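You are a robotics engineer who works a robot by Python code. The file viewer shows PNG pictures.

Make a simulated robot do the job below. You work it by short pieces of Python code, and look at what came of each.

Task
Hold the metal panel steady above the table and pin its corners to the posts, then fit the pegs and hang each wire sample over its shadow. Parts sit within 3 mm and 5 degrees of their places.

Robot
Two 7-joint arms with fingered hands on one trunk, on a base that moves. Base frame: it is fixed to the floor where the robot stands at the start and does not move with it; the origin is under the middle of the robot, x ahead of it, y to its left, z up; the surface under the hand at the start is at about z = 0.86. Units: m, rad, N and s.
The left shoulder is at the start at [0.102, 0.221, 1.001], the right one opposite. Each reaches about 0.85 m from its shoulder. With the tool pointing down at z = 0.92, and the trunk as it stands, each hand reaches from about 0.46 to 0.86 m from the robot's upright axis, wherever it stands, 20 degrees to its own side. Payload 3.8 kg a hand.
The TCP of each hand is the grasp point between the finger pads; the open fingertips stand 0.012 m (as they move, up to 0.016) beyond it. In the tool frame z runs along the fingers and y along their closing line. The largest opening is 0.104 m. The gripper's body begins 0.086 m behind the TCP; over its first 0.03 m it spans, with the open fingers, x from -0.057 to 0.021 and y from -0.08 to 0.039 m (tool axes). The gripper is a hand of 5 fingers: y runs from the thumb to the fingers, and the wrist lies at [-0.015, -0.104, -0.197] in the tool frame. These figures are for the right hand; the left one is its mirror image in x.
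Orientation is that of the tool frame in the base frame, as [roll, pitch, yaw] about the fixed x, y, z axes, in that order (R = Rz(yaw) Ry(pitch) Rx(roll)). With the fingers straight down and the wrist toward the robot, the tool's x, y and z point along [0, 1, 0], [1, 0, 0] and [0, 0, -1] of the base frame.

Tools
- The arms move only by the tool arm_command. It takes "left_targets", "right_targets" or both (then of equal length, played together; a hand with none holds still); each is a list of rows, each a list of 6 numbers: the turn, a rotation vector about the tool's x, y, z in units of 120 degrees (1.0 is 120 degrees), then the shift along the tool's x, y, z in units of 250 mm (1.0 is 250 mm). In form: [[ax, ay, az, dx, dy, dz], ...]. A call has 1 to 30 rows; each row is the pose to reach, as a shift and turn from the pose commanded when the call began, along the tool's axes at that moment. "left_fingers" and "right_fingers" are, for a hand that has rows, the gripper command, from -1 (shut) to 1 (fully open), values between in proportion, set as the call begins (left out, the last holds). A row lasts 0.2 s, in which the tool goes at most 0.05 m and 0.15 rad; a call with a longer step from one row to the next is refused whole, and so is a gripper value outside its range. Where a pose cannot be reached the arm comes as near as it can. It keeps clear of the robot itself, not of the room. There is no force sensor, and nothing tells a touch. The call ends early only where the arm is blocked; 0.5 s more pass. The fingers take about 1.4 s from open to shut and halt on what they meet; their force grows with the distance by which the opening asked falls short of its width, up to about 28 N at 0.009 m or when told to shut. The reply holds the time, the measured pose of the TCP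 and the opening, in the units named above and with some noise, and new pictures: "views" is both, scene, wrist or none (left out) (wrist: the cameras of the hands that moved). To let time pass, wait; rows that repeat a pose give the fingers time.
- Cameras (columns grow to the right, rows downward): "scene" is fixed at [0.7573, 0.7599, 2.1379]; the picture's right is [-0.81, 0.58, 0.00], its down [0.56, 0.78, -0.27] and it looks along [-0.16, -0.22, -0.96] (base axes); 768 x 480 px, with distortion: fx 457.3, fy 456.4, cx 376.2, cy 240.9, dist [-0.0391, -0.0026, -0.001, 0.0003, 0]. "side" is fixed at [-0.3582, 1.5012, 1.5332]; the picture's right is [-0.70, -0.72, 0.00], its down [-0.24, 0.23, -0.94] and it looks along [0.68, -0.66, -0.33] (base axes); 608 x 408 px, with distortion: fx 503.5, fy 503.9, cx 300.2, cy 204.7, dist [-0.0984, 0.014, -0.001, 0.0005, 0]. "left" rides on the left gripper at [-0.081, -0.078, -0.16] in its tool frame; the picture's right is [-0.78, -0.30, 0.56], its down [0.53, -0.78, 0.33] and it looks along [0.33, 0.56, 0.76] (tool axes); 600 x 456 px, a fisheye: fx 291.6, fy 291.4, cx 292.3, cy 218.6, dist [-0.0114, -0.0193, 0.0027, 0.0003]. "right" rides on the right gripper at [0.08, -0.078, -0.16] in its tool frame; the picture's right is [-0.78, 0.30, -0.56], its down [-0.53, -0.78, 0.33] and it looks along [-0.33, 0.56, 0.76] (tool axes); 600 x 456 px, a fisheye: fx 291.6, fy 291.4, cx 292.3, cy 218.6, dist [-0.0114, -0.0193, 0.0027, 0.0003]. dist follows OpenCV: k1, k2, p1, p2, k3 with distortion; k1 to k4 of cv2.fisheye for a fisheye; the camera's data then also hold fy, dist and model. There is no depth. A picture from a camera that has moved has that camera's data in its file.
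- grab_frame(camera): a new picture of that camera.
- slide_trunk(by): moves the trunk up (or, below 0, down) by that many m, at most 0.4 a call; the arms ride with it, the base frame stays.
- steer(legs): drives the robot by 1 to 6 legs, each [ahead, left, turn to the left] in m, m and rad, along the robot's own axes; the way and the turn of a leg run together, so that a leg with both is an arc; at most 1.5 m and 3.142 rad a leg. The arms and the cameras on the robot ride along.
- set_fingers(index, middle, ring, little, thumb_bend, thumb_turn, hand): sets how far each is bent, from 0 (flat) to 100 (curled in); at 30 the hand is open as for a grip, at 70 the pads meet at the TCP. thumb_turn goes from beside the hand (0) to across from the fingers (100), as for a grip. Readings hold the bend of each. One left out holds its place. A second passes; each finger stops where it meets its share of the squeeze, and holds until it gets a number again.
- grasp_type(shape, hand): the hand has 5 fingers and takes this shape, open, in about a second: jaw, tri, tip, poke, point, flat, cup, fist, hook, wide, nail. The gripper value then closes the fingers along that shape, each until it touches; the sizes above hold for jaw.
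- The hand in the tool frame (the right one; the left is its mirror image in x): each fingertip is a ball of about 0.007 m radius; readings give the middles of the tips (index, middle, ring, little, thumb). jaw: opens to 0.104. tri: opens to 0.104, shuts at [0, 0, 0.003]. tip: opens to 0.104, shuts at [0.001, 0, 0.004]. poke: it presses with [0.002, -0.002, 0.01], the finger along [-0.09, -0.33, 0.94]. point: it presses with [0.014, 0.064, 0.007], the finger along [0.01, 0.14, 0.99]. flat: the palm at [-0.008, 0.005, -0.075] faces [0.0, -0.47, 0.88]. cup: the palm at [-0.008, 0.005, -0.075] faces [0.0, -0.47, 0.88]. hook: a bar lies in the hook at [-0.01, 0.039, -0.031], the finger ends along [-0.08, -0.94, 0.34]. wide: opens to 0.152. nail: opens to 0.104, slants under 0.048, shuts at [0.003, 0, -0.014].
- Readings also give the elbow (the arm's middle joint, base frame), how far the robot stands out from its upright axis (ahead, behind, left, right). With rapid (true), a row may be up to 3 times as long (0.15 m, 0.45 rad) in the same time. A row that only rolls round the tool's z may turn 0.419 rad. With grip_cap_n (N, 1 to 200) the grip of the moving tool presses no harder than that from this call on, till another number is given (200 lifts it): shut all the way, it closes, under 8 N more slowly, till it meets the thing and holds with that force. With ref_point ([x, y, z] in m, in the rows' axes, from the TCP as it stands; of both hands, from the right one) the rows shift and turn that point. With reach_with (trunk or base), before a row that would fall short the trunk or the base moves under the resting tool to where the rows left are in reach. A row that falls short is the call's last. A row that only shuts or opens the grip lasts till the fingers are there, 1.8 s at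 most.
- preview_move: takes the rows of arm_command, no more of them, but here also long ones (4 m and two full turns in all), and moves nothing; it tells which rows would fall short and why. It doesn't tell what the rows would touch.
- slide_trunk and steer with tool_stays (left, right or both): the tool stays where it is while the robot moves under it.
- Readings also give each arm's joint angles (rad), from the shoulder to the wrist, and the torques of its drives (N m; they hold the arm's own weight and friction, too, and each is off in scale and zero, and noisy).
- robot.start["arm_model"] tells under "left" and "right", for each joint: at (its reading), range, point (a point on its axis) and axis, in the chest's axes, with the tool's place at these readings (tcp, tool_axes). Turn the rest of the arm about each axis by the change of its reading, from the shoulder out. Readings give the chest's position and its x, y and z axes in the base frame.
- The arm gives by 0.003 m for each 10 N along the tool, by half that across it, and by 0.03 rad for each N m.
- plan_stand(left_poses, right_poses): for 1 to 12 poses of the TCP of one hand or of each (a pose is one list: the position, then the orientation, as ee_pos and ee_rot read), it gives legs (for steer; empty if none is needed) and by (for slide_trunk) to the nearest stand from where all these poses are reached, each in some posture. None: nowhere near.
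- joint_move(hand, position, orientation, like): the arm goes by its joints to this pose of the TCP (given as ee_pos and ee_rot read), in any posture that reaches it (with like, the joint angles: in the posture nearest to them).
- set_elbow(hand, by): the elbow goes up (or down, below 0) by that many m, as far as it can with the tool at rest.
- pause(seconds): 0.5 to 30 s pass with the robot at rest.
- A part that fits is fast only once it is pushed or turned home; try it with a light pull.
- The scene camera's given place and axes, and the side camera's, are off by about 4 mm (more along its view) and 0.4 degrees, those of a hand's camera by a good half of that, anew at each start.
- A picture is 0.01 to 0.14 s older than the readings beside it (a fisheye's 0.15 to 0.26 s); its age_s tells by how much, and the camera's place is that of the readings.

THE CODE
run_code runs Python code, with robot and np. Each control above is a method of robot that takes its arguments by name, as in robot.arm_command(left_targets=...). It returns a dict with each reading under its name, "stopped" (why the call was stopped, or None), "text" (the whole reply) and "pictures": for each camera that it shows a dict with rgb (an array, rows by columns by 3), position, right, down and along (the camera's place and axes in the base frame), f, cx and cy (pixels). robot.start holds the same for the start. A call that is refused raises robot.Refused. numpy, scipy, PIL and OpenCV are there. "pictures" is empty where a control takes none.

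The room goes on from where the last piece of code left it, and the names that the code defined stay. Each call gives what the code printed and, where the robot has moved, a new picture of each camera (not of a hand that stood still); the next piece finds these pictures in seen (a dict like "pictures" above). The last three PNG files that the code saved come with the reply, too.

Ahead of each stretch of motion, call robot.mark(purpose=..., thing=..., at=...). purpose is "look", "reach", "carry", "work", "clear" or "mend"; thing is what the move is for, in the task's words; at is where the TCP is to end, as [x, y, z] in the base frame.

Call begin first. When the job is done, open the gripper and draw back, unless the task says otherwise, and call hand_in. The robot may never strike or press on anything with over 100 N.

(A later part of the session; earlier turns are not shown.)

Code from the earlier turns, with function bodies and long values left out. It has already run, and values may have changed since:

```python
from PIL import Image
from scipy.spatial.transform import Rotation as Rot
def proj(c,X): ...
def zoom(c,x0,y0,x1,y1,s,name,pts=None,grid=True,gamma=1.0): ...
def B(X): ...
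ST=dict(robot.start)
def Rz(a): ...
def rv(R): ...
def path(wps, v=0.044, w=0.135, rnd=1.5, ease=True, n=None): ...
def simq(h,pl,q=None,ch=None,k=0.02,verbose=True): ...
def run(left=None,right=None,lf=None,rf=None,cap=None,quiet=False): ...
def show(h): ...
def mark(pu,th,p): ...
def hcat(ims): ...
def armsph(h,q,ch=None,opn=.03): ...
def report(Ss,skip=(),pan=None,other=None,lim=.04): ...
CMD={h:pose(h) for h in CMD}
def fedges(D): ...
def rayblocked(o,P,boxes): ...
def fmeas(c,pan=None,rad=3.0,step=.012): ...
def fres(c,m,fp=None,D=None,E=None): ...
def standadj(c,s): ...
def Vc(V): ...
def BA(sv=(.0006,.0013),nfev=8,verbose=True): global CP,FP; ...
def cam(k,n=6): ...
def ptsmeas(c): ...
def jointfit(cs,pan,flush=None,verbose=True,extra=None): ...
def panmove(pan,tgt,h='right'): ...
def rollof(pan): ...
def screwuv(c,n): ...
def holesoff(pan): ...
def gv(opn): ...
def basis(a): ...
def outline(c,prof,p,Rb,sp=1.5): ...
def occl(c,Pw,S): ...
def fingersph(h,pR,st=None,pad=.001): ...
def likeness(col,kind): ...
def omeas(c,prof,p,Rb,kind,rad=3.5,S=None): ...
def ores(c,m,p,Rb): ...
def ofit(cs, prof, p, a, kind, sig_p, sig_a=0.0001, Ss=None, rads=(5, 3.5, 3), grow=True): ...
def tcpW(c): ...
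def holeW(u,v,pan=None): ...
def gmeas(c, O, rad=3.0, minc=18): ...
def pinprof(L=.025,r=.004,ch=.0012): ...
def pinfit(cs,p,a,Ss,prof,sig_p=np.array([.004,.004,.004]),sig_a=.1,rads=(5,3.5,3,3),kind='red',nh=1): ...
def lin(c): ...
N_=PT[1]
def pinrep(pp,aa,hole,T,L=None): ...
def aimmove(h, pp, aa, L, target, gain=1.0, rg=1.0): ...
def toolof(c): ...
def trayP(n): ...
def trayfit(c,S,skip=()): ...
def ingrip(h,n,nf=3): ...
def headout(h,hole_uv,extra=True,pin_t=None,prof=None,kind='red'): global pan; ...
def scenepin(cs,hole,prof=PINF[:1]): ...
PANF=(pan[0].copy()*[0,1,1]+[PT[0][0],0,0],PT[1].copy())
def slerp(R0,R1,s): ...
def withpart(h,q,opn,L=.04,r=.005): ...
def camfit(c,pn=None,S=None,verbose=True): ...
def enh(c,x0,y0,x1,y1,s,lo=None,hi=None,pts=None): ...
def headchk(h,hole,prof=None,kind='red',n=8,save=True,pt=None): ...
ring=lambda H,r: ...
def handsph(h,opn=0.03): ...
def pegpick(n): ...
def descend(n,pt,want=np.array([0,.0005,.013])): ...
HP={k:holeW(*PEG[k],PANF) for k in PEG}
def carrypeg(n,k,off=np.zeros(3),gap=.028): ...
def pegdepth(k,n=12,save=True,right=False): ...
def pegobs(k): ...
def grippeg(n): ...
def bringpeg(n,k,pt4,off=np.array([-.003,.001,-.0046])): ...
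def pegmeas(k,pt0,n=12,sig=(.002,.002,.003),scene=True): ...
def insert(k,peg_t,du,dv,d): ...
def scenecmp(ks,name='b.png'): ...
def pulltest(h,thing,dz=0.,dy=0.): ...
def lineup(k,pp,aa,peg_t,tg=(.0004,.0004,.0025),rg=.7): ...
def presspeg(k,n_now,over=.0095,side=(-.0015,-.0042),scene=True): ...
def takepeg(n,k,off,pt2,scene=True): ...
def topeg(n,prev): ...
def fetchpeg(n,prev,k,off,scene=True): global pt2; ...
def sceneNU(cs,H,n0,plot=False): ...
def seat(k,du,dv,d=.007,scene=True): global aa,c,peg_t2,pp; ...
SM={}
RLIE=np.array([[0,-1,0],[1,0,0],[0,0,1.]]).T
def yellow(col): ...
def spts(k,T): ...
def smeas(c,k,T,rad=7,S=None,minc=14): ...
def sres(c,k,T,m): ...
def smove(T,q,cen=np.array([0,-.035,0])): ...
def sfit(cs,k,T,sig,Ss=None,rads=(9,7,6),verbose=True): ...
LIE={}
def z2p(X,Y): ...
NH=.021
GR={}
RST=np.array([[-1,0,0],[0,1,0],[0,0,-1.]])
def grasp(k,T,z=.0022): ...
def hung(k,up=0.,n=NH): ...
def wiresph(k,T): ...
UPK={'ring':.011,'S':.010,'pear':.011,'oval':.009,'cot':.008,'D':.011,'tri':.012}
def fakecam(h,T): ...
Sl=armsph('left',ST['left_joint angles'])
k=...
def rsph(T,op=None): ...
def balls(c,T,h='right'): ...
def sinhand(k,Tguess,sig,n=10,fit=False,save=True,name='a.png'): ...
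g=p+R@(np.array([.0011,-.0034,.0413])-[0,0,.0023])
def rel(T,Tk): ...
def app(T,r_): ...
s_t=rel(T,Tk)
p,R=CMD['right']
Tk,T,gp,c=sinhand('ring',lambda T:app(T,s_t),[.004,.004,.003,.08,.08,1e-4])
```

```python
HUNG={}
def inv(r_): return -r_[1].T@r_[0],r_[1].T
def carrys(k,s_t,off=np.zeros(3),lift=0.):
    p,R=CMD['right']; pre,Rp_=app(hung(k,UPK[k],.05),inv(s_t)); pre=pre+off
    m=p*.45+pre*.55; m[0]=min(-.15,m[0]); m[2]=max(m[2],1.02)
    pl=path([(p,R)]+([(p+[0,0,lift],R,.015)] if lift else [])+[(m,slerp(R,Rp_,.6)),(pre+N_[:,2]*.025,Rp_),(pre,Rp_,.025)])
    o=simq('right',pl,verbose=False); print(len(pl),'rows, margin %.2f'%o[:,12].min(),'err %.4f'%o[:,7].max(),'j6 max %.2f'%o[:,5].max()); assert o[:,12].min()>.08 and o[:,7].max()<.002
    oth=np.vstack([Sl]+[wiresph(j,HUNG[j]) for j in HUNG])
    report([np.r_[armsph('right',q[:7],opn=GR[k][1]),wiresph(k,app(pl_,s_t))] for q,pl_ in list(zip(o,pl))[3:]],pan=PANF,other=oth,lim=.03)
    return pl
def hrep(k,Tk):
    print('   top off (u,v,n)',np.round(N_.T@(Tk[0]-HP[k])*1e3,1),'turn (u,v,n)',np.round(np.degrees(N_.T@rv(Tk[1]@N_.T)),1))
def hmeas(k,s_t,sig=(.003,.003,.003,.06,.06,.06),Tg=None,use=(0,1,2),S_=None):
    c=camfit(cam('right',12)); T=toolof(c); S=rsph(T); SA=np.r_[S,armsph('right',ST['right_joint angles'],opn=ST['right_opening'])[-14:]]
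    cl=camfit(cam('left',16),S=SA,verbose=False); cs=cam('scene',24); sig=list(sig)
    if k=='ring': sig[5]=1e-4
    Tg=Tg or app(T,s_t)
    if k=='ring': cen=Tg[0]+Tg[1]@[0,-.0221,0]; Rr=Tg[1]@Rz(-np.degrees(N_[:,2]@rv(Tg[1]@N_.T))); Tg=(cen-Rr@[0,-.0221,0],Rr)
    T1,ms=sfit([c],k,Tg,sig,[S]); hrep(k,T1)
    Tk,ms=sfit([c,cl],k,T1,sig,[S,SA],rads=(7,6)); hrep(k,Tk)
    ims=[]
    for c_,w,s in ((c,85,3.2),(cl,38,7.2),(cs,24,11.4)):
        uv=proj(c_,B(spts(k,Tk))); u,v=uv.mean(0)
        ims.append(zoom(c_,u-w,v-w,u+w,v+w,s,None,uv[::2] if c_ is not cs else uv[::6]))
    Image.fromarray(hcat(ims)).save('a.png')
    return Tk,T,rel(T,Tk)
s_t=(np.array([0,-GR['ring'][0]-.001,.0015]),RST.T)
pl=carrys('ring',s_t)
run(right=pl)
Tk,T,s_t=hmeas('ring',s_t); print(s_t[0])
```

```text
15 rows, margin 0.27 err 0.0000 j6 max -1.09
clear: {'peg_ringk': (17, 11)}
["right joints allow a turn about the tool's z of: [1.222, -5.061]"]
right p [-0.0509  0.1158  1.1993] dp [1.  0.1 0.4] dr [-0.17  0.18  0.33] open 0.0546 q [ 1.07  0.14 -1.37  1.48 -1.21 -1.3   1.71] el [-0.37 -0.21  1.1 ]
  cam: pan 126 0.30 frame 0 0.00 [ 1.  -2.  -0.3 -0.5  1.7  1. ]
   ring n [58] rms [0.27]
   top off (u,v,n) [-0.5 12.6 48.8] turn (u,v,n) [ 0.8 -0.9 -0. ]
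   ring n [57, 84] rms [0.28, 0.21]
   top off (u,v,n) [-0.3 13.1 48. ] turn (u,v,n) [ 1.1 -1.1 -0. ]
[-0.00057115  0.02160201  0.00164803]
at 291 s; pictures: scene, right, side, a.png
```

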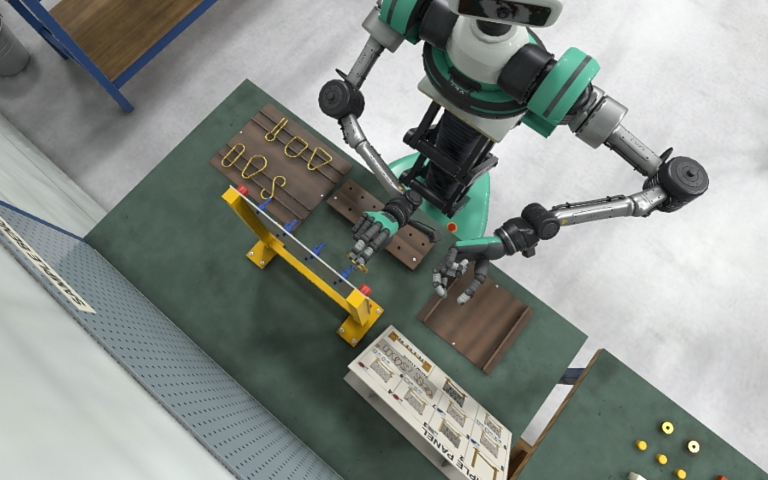

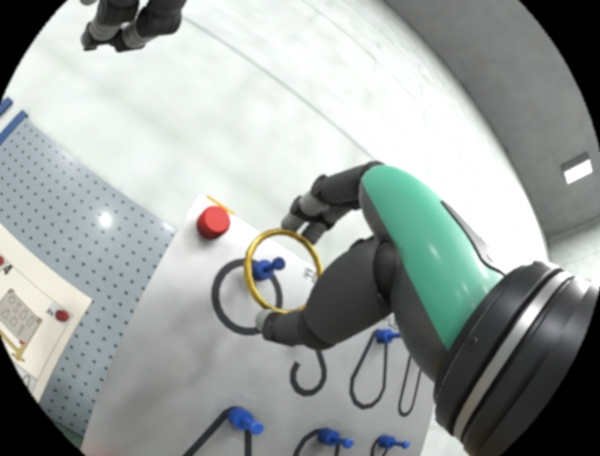

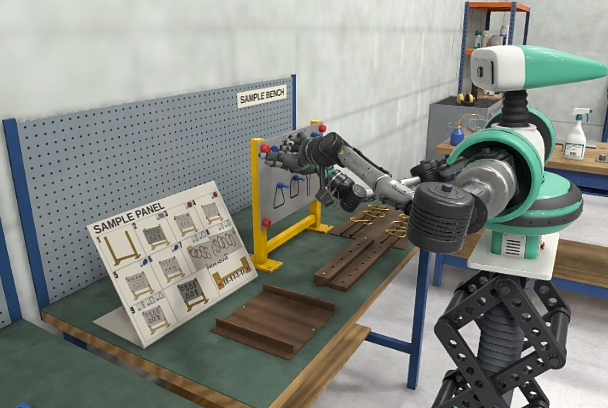

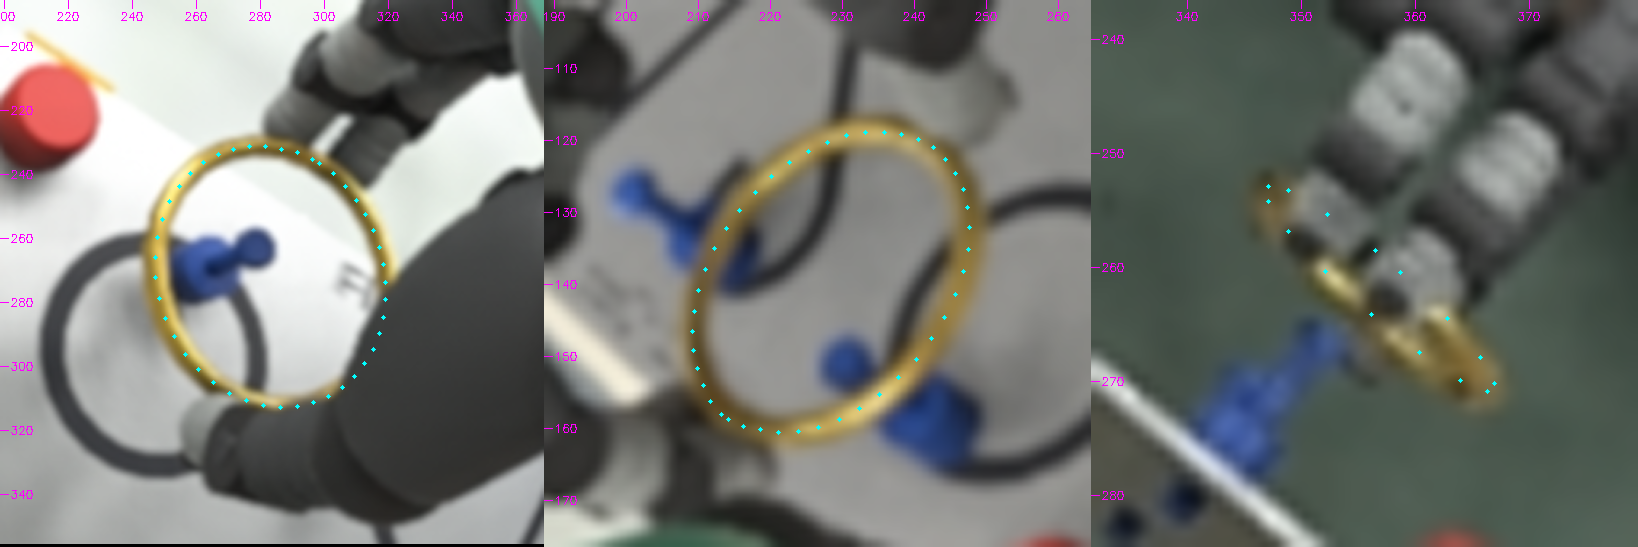

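```python
def aims(k,Tk,target,rg=1.):
    p,R=CMD['right']; dR=Rot.from_rotvec(rv(N_@Tk[1].T)*rg).as_matrix()
    return target+dR@(p-Tk[0]),dR@R
def hookon(k,Tk,vend=.001,rg=.8):
    p1,R1=aims(k,Tk,HP[k]+N_@[0,UPK[k],NH],rg); p2=p1+N_@[0,vend-UPK[k],0]
    run(right=path([CMD['right'],(p1+N_@[0,0,.014],R1,.014),(p1,R1,.012),(p2,R1,.007)],rnd=1))
hookon('ring',Tk)
Tk,T,s_t=hmeas('ring',s_t); print(s_t[0])
```

```text
["right joints allow a turn about the tool's z of: [1.222, -2.618]"]
right p [-0.0248  0.1151  1.1868] dp [ 0.3 -0.2 -0.1] dr [-0.12 -0.01 -0.05] open 0.0546 q [ 1.08  0.11 -1.36  1.36 -1.22 -1.25  1.79] el [-0.37 -0.2   1.1 ]
  cam: pan 98 0.18 frame 0 0.00 [-0.2 -2.5  1.4 -0.4  1.8  1.7]
   ring n [52] rms [0.32]
   top off (u,v,n) [ 0.6  2.4 19. ] turn (u,v,n) [ 1.2 -0.6  0. ]
   ring n [53, 78] rms [0.34, 0.25]
   top off (u,v,n) [ 0.4  2.  19.5] turn (u,v,n) [ 0.6 -0.8 -0. ]
[-0.0005432   0.02152983  0.00133536]
at 292 s; pictures: scene, right, side, a.png
```

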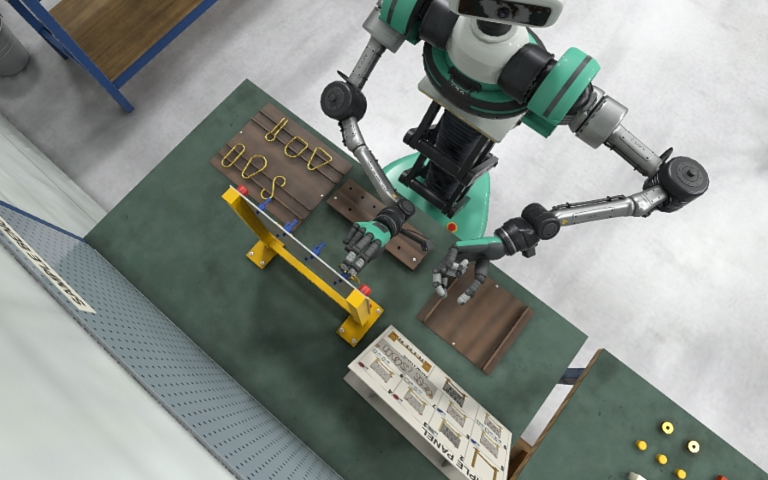

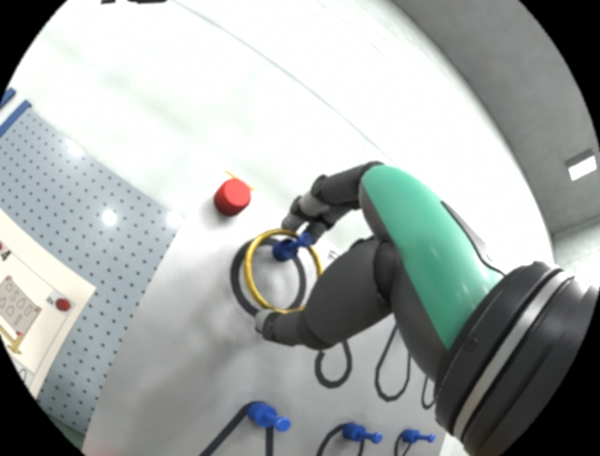

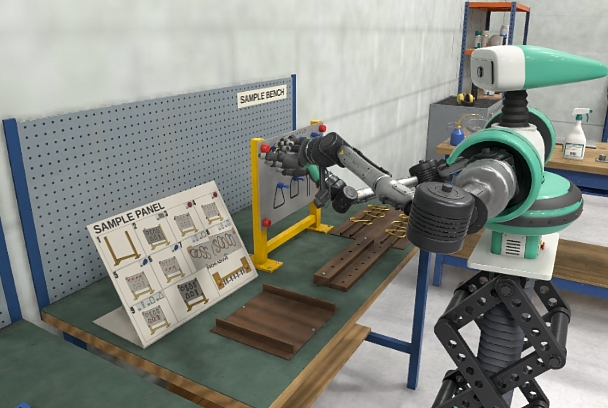

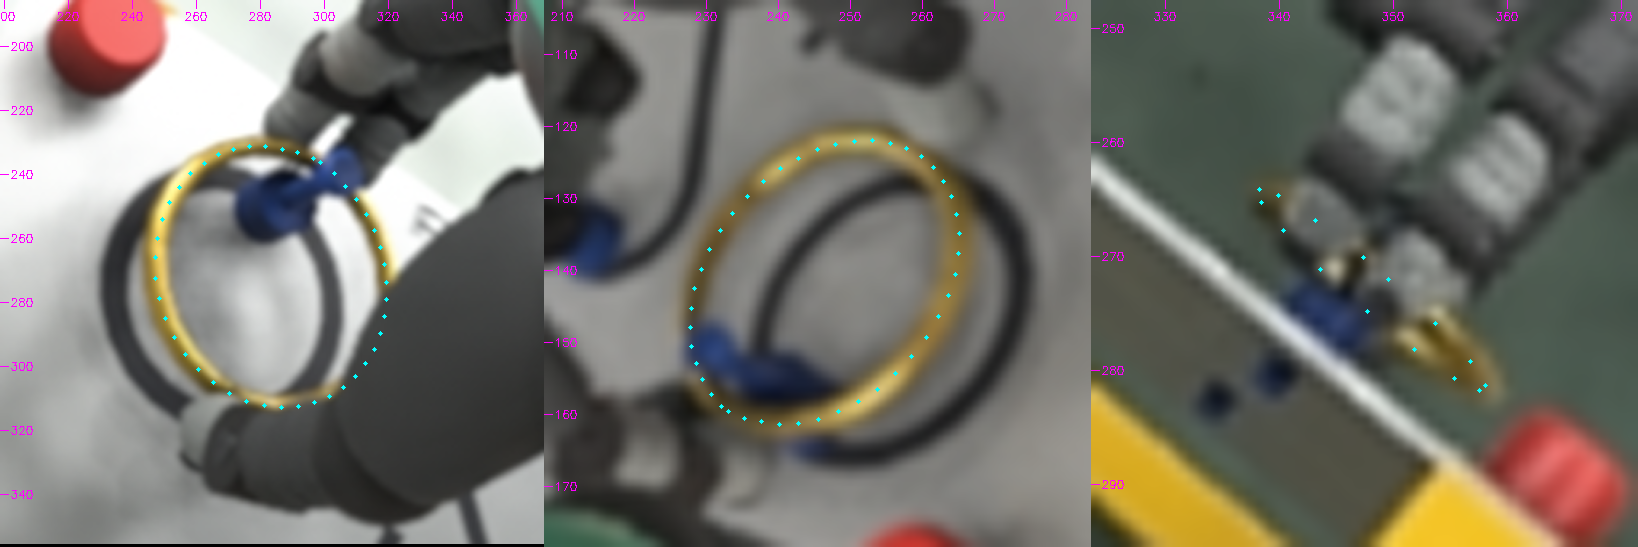

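```python
import inspect
print(k, SM['ring'][0][:3], len(SM['ring']))
Tk,T,s_t=hmeas(k,s_t)
show('right')
print(s_t)
```

```text
tri [[0.         0.00599769]
 [0.00200488 0.00582659]
 [0.00399355 0.00552501]] 3
  cam: pan 99 0.18 frame 0 0.00 [-0.2 -2.6  1.4 -0.6  1.9  1.6]
   tri n [16] rms [0.73]
   top off (u,v,n) [-21.3 124.1  15.4] turn (u,v,n) [-21.5  -3.5   4. ]
   tri n [20, 9] rms [0.6, 0.92]
   top off (u,v,n) [-21.  125.9  12.8] turn (u,v,n) [-22.1  -4.5   3.2]
right p [-0.0248  0.1151  1.1868] dp [ 0.3 -0.2 -0.1] dr [-0.12 -0.01 -0.05] open 0.0546 q [ 1.08  0.11 -1.36  1.36 -1.22 -1.25  1.79] el [-0.37 -0.2   1.1 ]
(array([-0.00621122,  0.02952437,  0.00781404]), array([[-0.99452948,  0.03540212,  0.09827415],
       [ 0.06871926,  0.93029959,  0.36030589],
       [-0.07866881,  0.36508815, -0.92764317]]))
at 292 s; pictures: a.png
```

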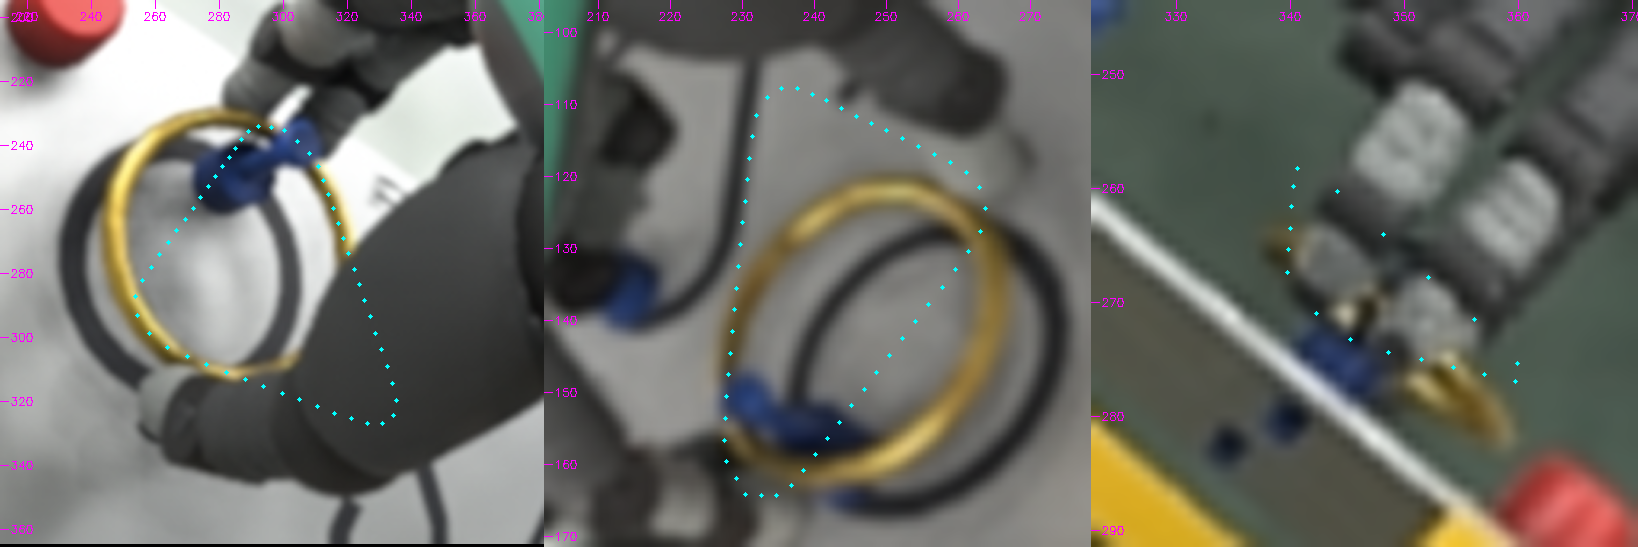

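```python
k='ring'
Tg=(HP[k]+N_@[.0004,.002,.0195],N_)
Tk,T,s_t=hmeas(k,None,Tg=Tg)
print(s_t)
print(ST['right_fingertips'])
```

```text
cam: pan 97 0.18 frame 0 0.00 [-0.2 -2.5  1.4 -0.5  1.9  1.7]
   ring n [52] rms [0.33]
   top off (u,v,n) [ 0.6  2.3 19.1] turn (u,v,n) [ 1.1 -0.5  0. ]
   ring n [53, 78] rms [0.34, 0.25]
   top off (u,v,n) [ 0.4  2.  19.5] turn (u,v,n) [ 0.6 -0.8 -0. ]
(array([-0.00054216,  0.02152455,  0.00132388]), array([[-9.99648759e-01,  1.42607051e-03,  2.64636497e-02],
       [ 7.81903836e-04,  9.99703531e-01, -2.43359676e-02],
       [-2.64905089e-02, -2.43067278e-02, -9.99353509e-01]]))
[[0.0093, 0.033, 0.0044], [-0.0084, 0.0326, 0.0041], [-0.0241, -0.0049, -0.064], [-0.0375, -0.0063, -0.07], [0.0, -0.0371, 0.003]]
at 292 s; pictures: a.png
```

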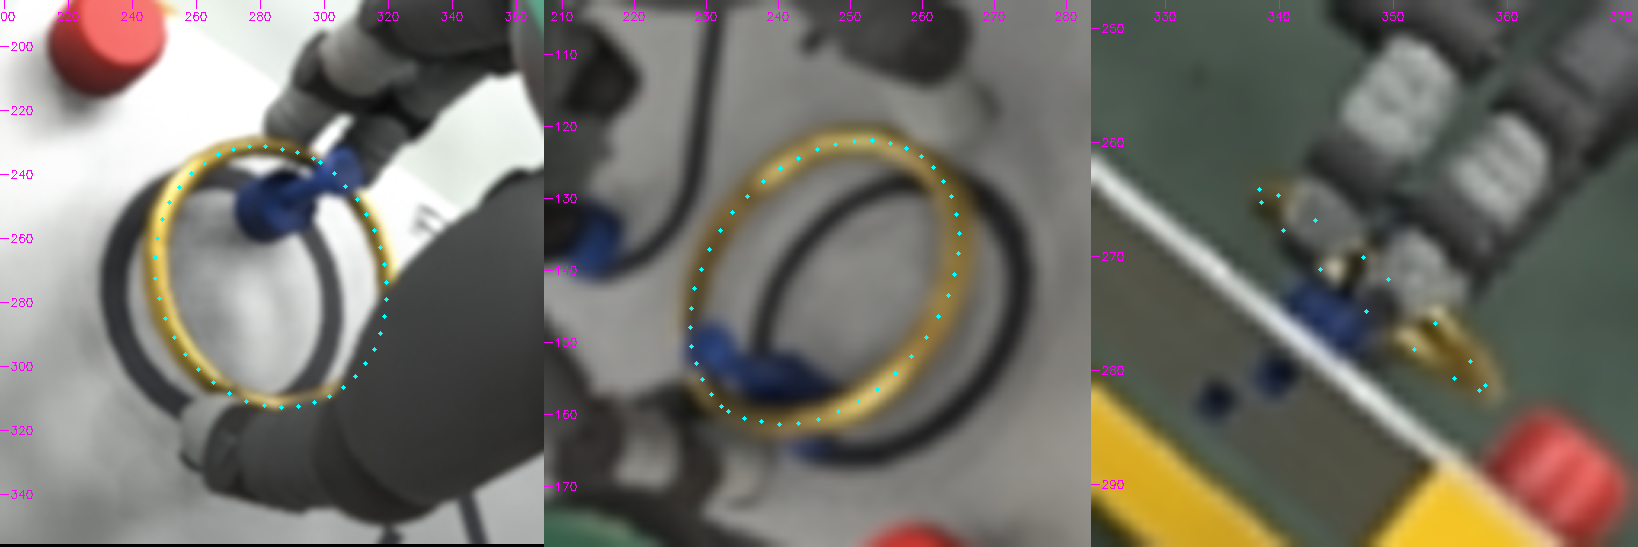

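```python
p,R=CMD['right']; p1=p+N_@[-.0003,-.0023,.0015]
mark('carry','wire sample (ring)',p1)
run(right=path([(p,R),(p1,R,.002)],rnd=1))
Tk,T,s_t=hmeas(k,s_t)
```

```text
["right joints allow a turn about the tool's z of: [1.222, -5.061]"]
right p [-0.0266  0.1143  1.1858] dp [ 0.  -1.3  1.2] dr [-0.06 -0.06 -0.11] open 0.0546 q [ 1.07  0.11 -1.36  1.36 -1.23 -1.26  1.79] el [-0.37 -0.2   1.1 ]
  cam: pan 103 0.31 frame 0 0.00 [-0.  -2.1  1.6 -1.1  2.1  1.8]
   ring n [52] rms [0.31]
   top off (u,v,n) [ 0.5  0.6 19.8] turn (u,v,n) [ 0.8 -0.9  0. ]
   ring n [52, 78] rms [0.33, 0.25]
   top off (u,v,n) [ 0.2  0.3 20.3] turn (u,v,n) [ 0.3 -0.9 -0. ]
at 293 s; pictures: scene, side, a.png
```

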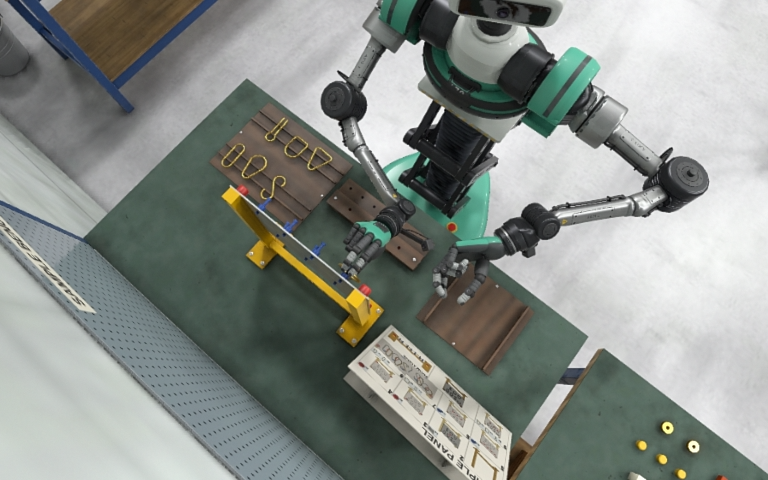

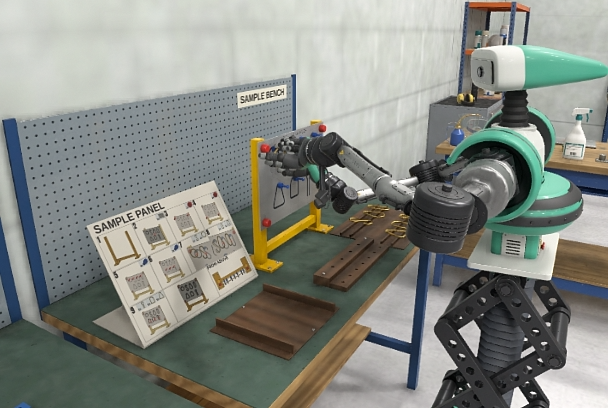

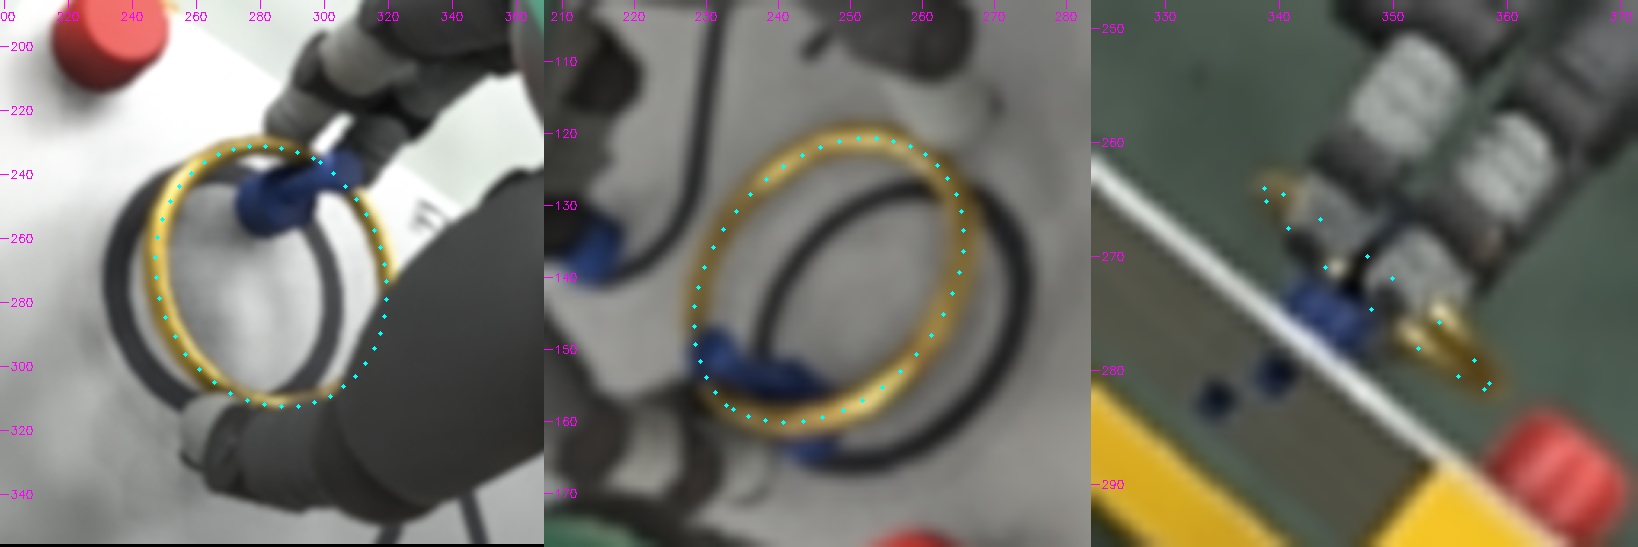

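```python
mark('clear','wire sample (ring)',CMD['right'][0]+N_[:,2]*.05)
run(right=[CMD['right']],rf=gv(GR[k][1]+.014))
print(ST['right_fingertips'])
Tk,T,_=hmeas(k,None,Tg=Tk)
```

```text
["right joints allow a turn about the tool's z of: [1.222, -5.061]"]
right p [-0.0266  0.1147  1.1853] dp [ 0.1 -0.9  0.7] dr [-0.12  0.17 -0.17] open 0.0753 q [ 1.07  0.11 -1.36  1.36 -1.23 -1.26  1.79] el [-0.37 -0.2   1.1 ]
[[0.0088, 0.0443, 0.0045], [-0.0091, 0.044, 0.0043], [-0.0253, -0.0059, -0.0567], [-0.036, -0.0083, -0.0632], [0.0006, -0.0449, 0.0031]]
  cam: pan 105 0.37 frame 0 0.00 [-0.1 -2.2  1.2 -1.1  1.5  2. ]
   ring n [55] rms [0.3]
   top off (u,v,n) [-0.2  0.1 20.3] turn (u,v,n) [ 0.6 -2.2 -0. ]
   ring n [55, 81] rms [0.3, 0.2]
   top off (u,v,n) [-0.2  0.1 20.3] turn (u,v,n) [ 0.3 -2.4 -0. ]
at 294 s; pictures: scene, right, side, a.png
```

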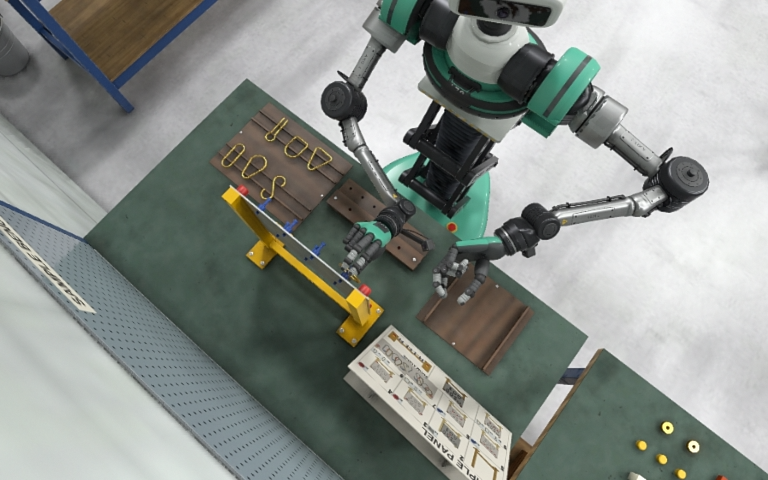

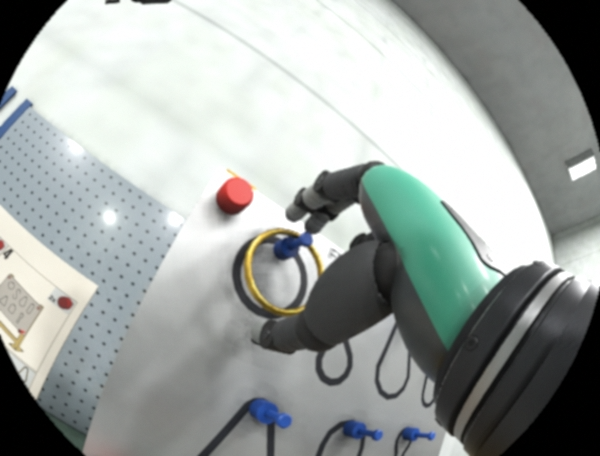

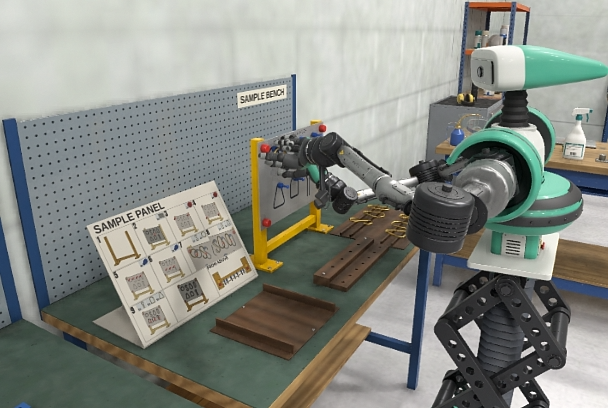

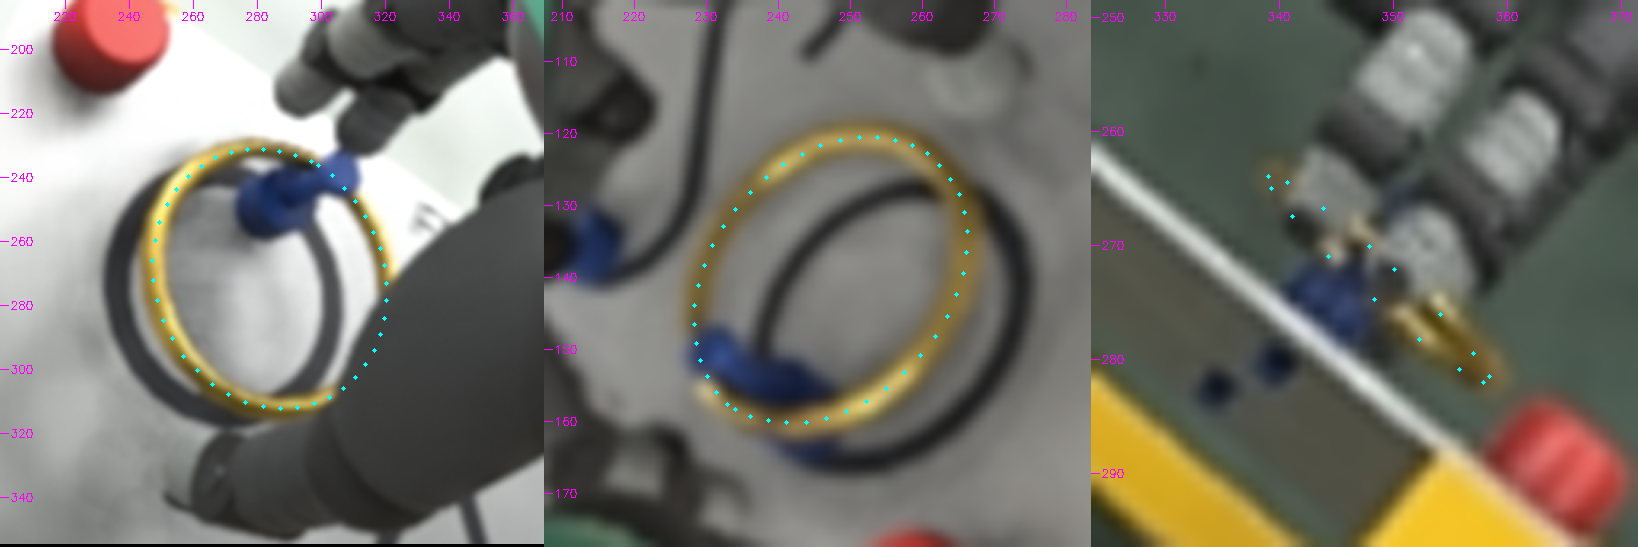

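```python
HUNG['ring']=hung('ring')
def prepick(k,go=True):
    p,R=CMD['right']; g,Rg=grasp(k,LIE[k]); pre=g+[0,0,.04]
    b=p+N_[:,2]*.055
    m=b*.55+pre*.45; m[0]=min(-.16,m[0]); m[2]=max(m[2],1.03)
    pl=path([(p,R),(p+N_[:,2]*.02,R,.018),(b,R,.03),(m,slerp(R,Rg,.45)),(g+[0,0,.07],Rg),(pre,Rg,.03)])
    o=simq('right',pl,verbose=False); print(len(pl),'rows, margin %.2f'%o[:,12].min(),'err %.4f'%o[:,7].max(),'j6 max %.2f'%o[:,5].max(),'q end',np.round(o[-1,:7],2))
    oth=np.vstack([Sl]+[wiresph(j,HUNG[j]) for j in HUNG])
    report([armsph('right',q[:7],opn=GR[k][1]+.013) for q in o[3:]],pan=PANF,other=oth,lim=.04)
    assert o[:,12].min()>.08 and o[:,7].max()<.002
    return pl
k='S'; pl=prepick(k)
```

```text
17 rows, margin 0.18 err 0.0000 j6 max -1.03 q end [ 0.73  1.1  -0.86  1.81  0.77 -1.03  0.75]
clear: {'board': (29, 13)}
at 294 s; pictures: none, as the robot has not moved
```

```python
mark('reach','wire sample (S hook)',grasp(k,LIE[k])[0])
run(right=pl,rf=gv(GR[k][1]+.013))
print(ST['right_fingertips'])
Tk,T,gp,c=sinhand(k,LIE[k],[.004,.004,.004,1e-4,1e-4,.06])
print(Tk[0],LIE[k][0],T[0])
```

```text
["right joints allow a turn about the tool's z of: [2.967, -2.443]"]
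right p [-0.118  -0.2806  0.9228] dp [-1.6 -0.3  2.4] dr [0.05 0.07 0.17] open 0.0978 q [ 0.9   1.16 -1.08  1.81  0.81 -0.97  0.81] el [-0.51 -0.45  1.16]
[[0.0094, 0.0575, 0.0024], [-0.0086, 0.0566, 0.0039], [-0.0255, -0.0072, -0.0567], [-0.0356, -0.008, -0.0623], [0.0, -0.0595, 0.0014]]
   S n [85] rms [0.29]
   grasp point in tool [ 0.1 -0.7 46.6] turn [-0.1  0.  -0.5]
[-0.07821133 -0.28165947  0.87566758] [-0.07828651 -0.28208665  0.87817166] [-0.11552061 -0.28053853  0.92230084]
at 298 s; pictures: scene, right, side, a.png
```

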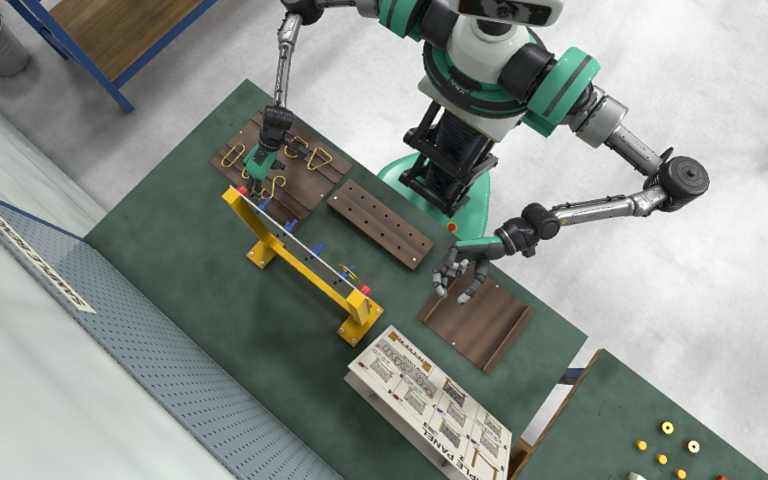

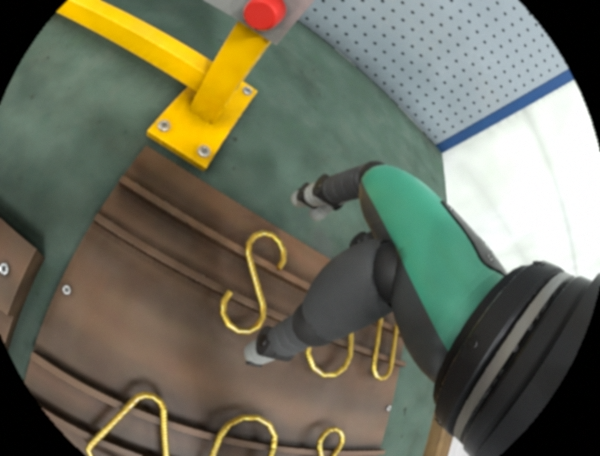

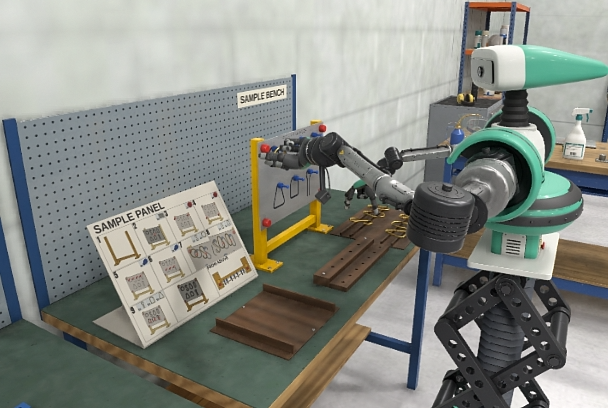

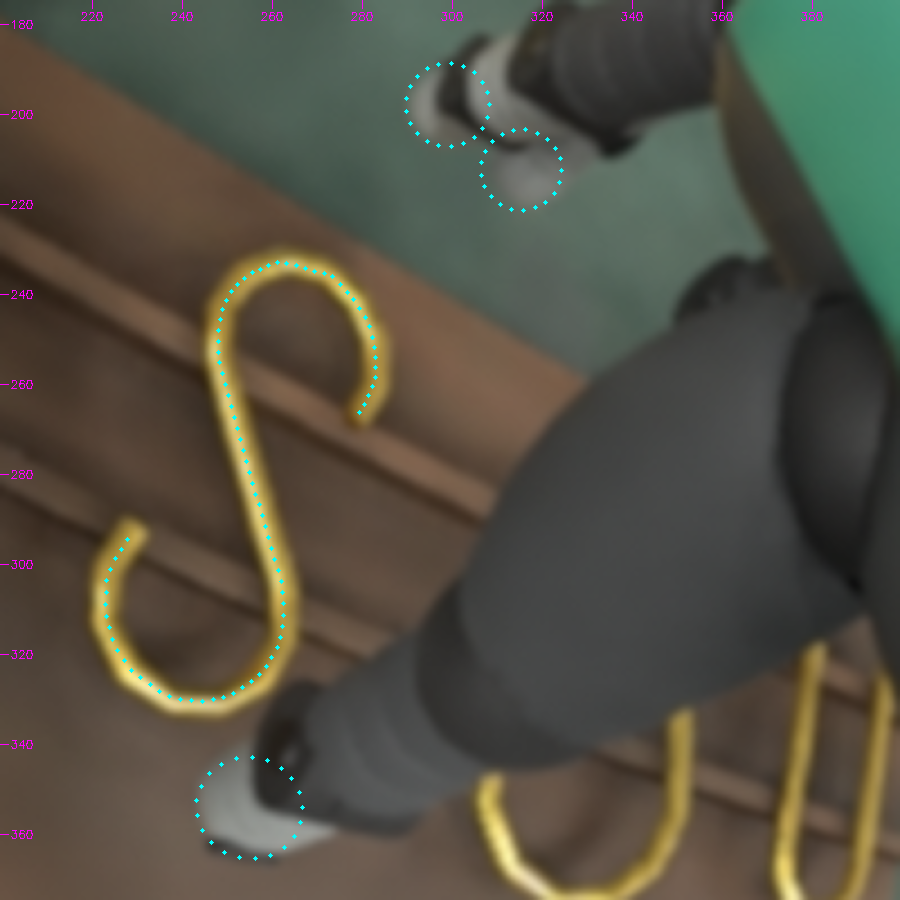

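```python
def descend(k,Tk,T,gp,dz=.003):
    p,R=CMD['right']; yaw=rv(T[1].T@Tk[1]@RST)[2]
    R1=R@Rot.from_rotvec([0,0,yaw]).as_matrix()
    p1=p+R@(gp-[0,-.0007,dz]); p1[2]=max(p1[2],.8762)
    print('to',np.round(p1,4))
    run(right=path([(p,R),(p1+[0,0,.014],R1,.018),(p1,R1,.009)],rnd=1))
    return sinhand(k,Tk,[.004,.004,.004,1e-4,1e-4,.06])
Tk,T,gp,c=descend(k,Tk,T,gp)
```

```text
to [-0.1164 -0.2801  0.8768]
["right joints allow a turn about the tool's z of: [2.793, -2.094]"]
right p [-0.1173 -0.2816  0.8764] dp [-0.9 -1.5 -0.4] dr [0.06 0.24 0.13] open 0.0978 q [ 0.83  1.11 -1.1   1.74  0.74 -0.89  0.83] el [-0.5  -0.45  1.15]
   S n [68] rms [0.28]
   grasp point in tool [-0.6 -0.4  0.9] turn [-0.2  0.1  0. ]
at 300 s; pictures: scene, right, side, a.png
```

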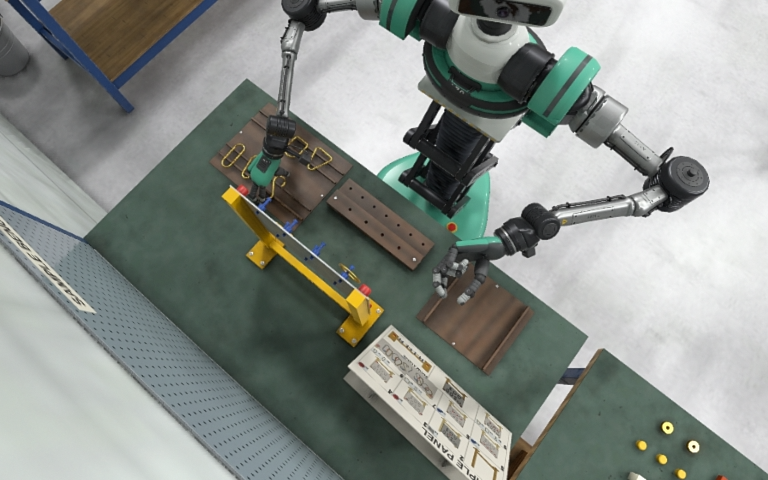

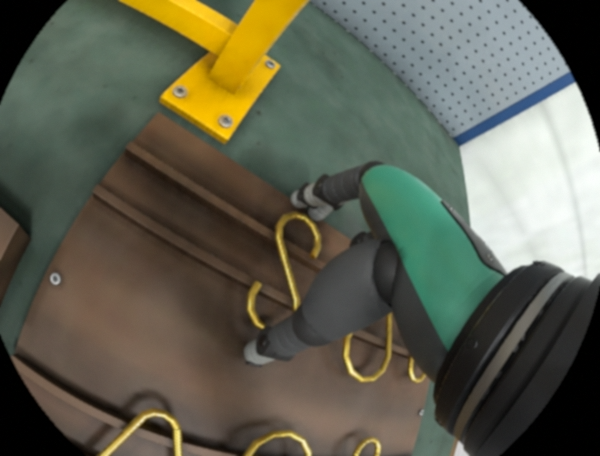

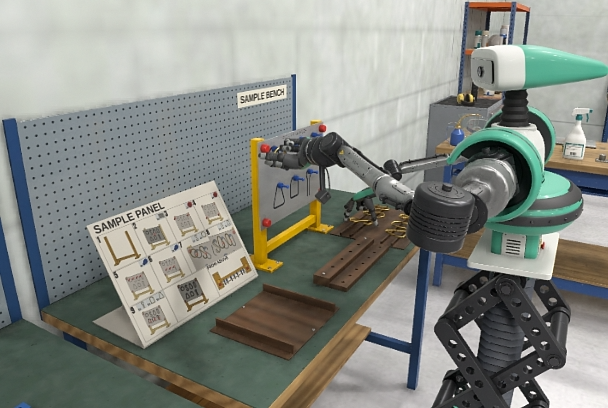

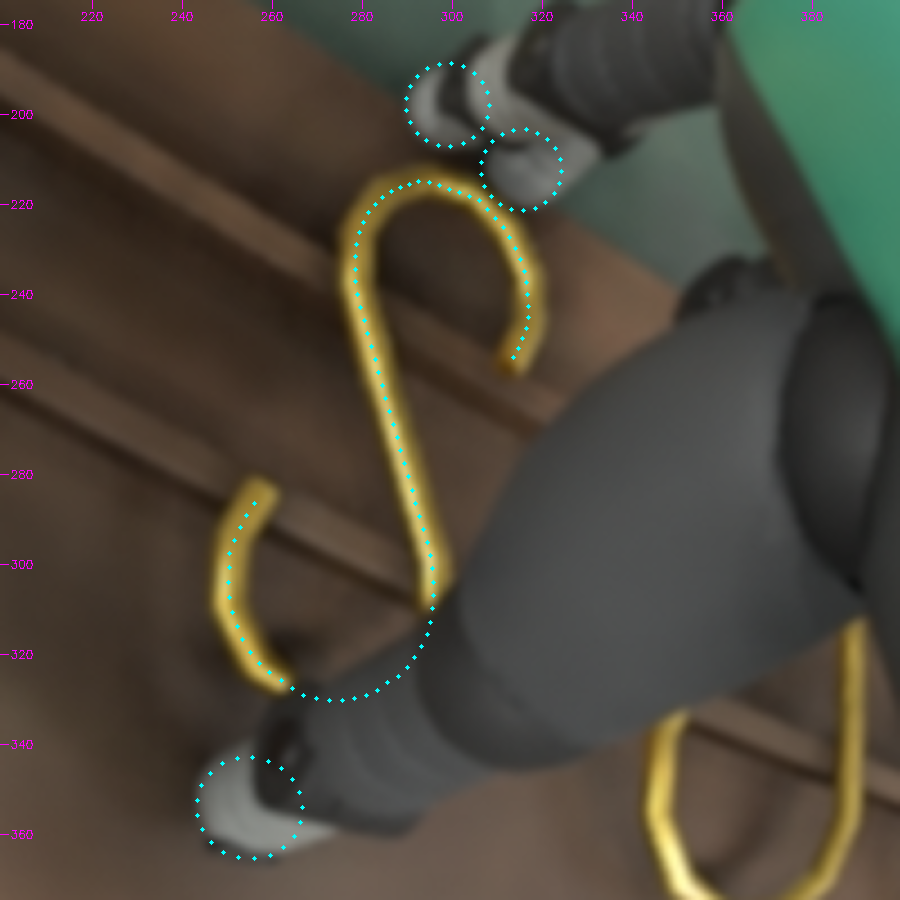

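```python
run(right=[CMD['right']],rf=-1,cap=5)
print(ST['right_fingertips'])
Tk,T,gp,c=sinhand(k,Tk,[.003,.003,.003,.06,.06,.06])
```

```text
["right joints allow a turn about the tool's z of: [2.793, -2.094]"]
right p [-0.1173 -0.2818  0.8767] dp [-0.9 -1.7 -0.1] dr [0.06 0.24 0.13] open 0.0849 q [ 0.83  1.12 -1.1   1.74  0.74 -0.89  0.83] el [-0.5  -0.45  1.15]
[[0.0094, 0.0519, 0.0041], [-0.009, 0.0514, 0.0045], [-0.0255, -0.0068, -0.0586], [-0.0354, -0.0079, -0.0636], [-0.0003, -0.048, 0.0031]]
   S n [66] rms [0.24]
   grasp point in tool [-0.4  1.3 -1.3] turn [ 0.2 -2.6  0.2]
at 301 s; pictures: scene, right, side, a.png
```

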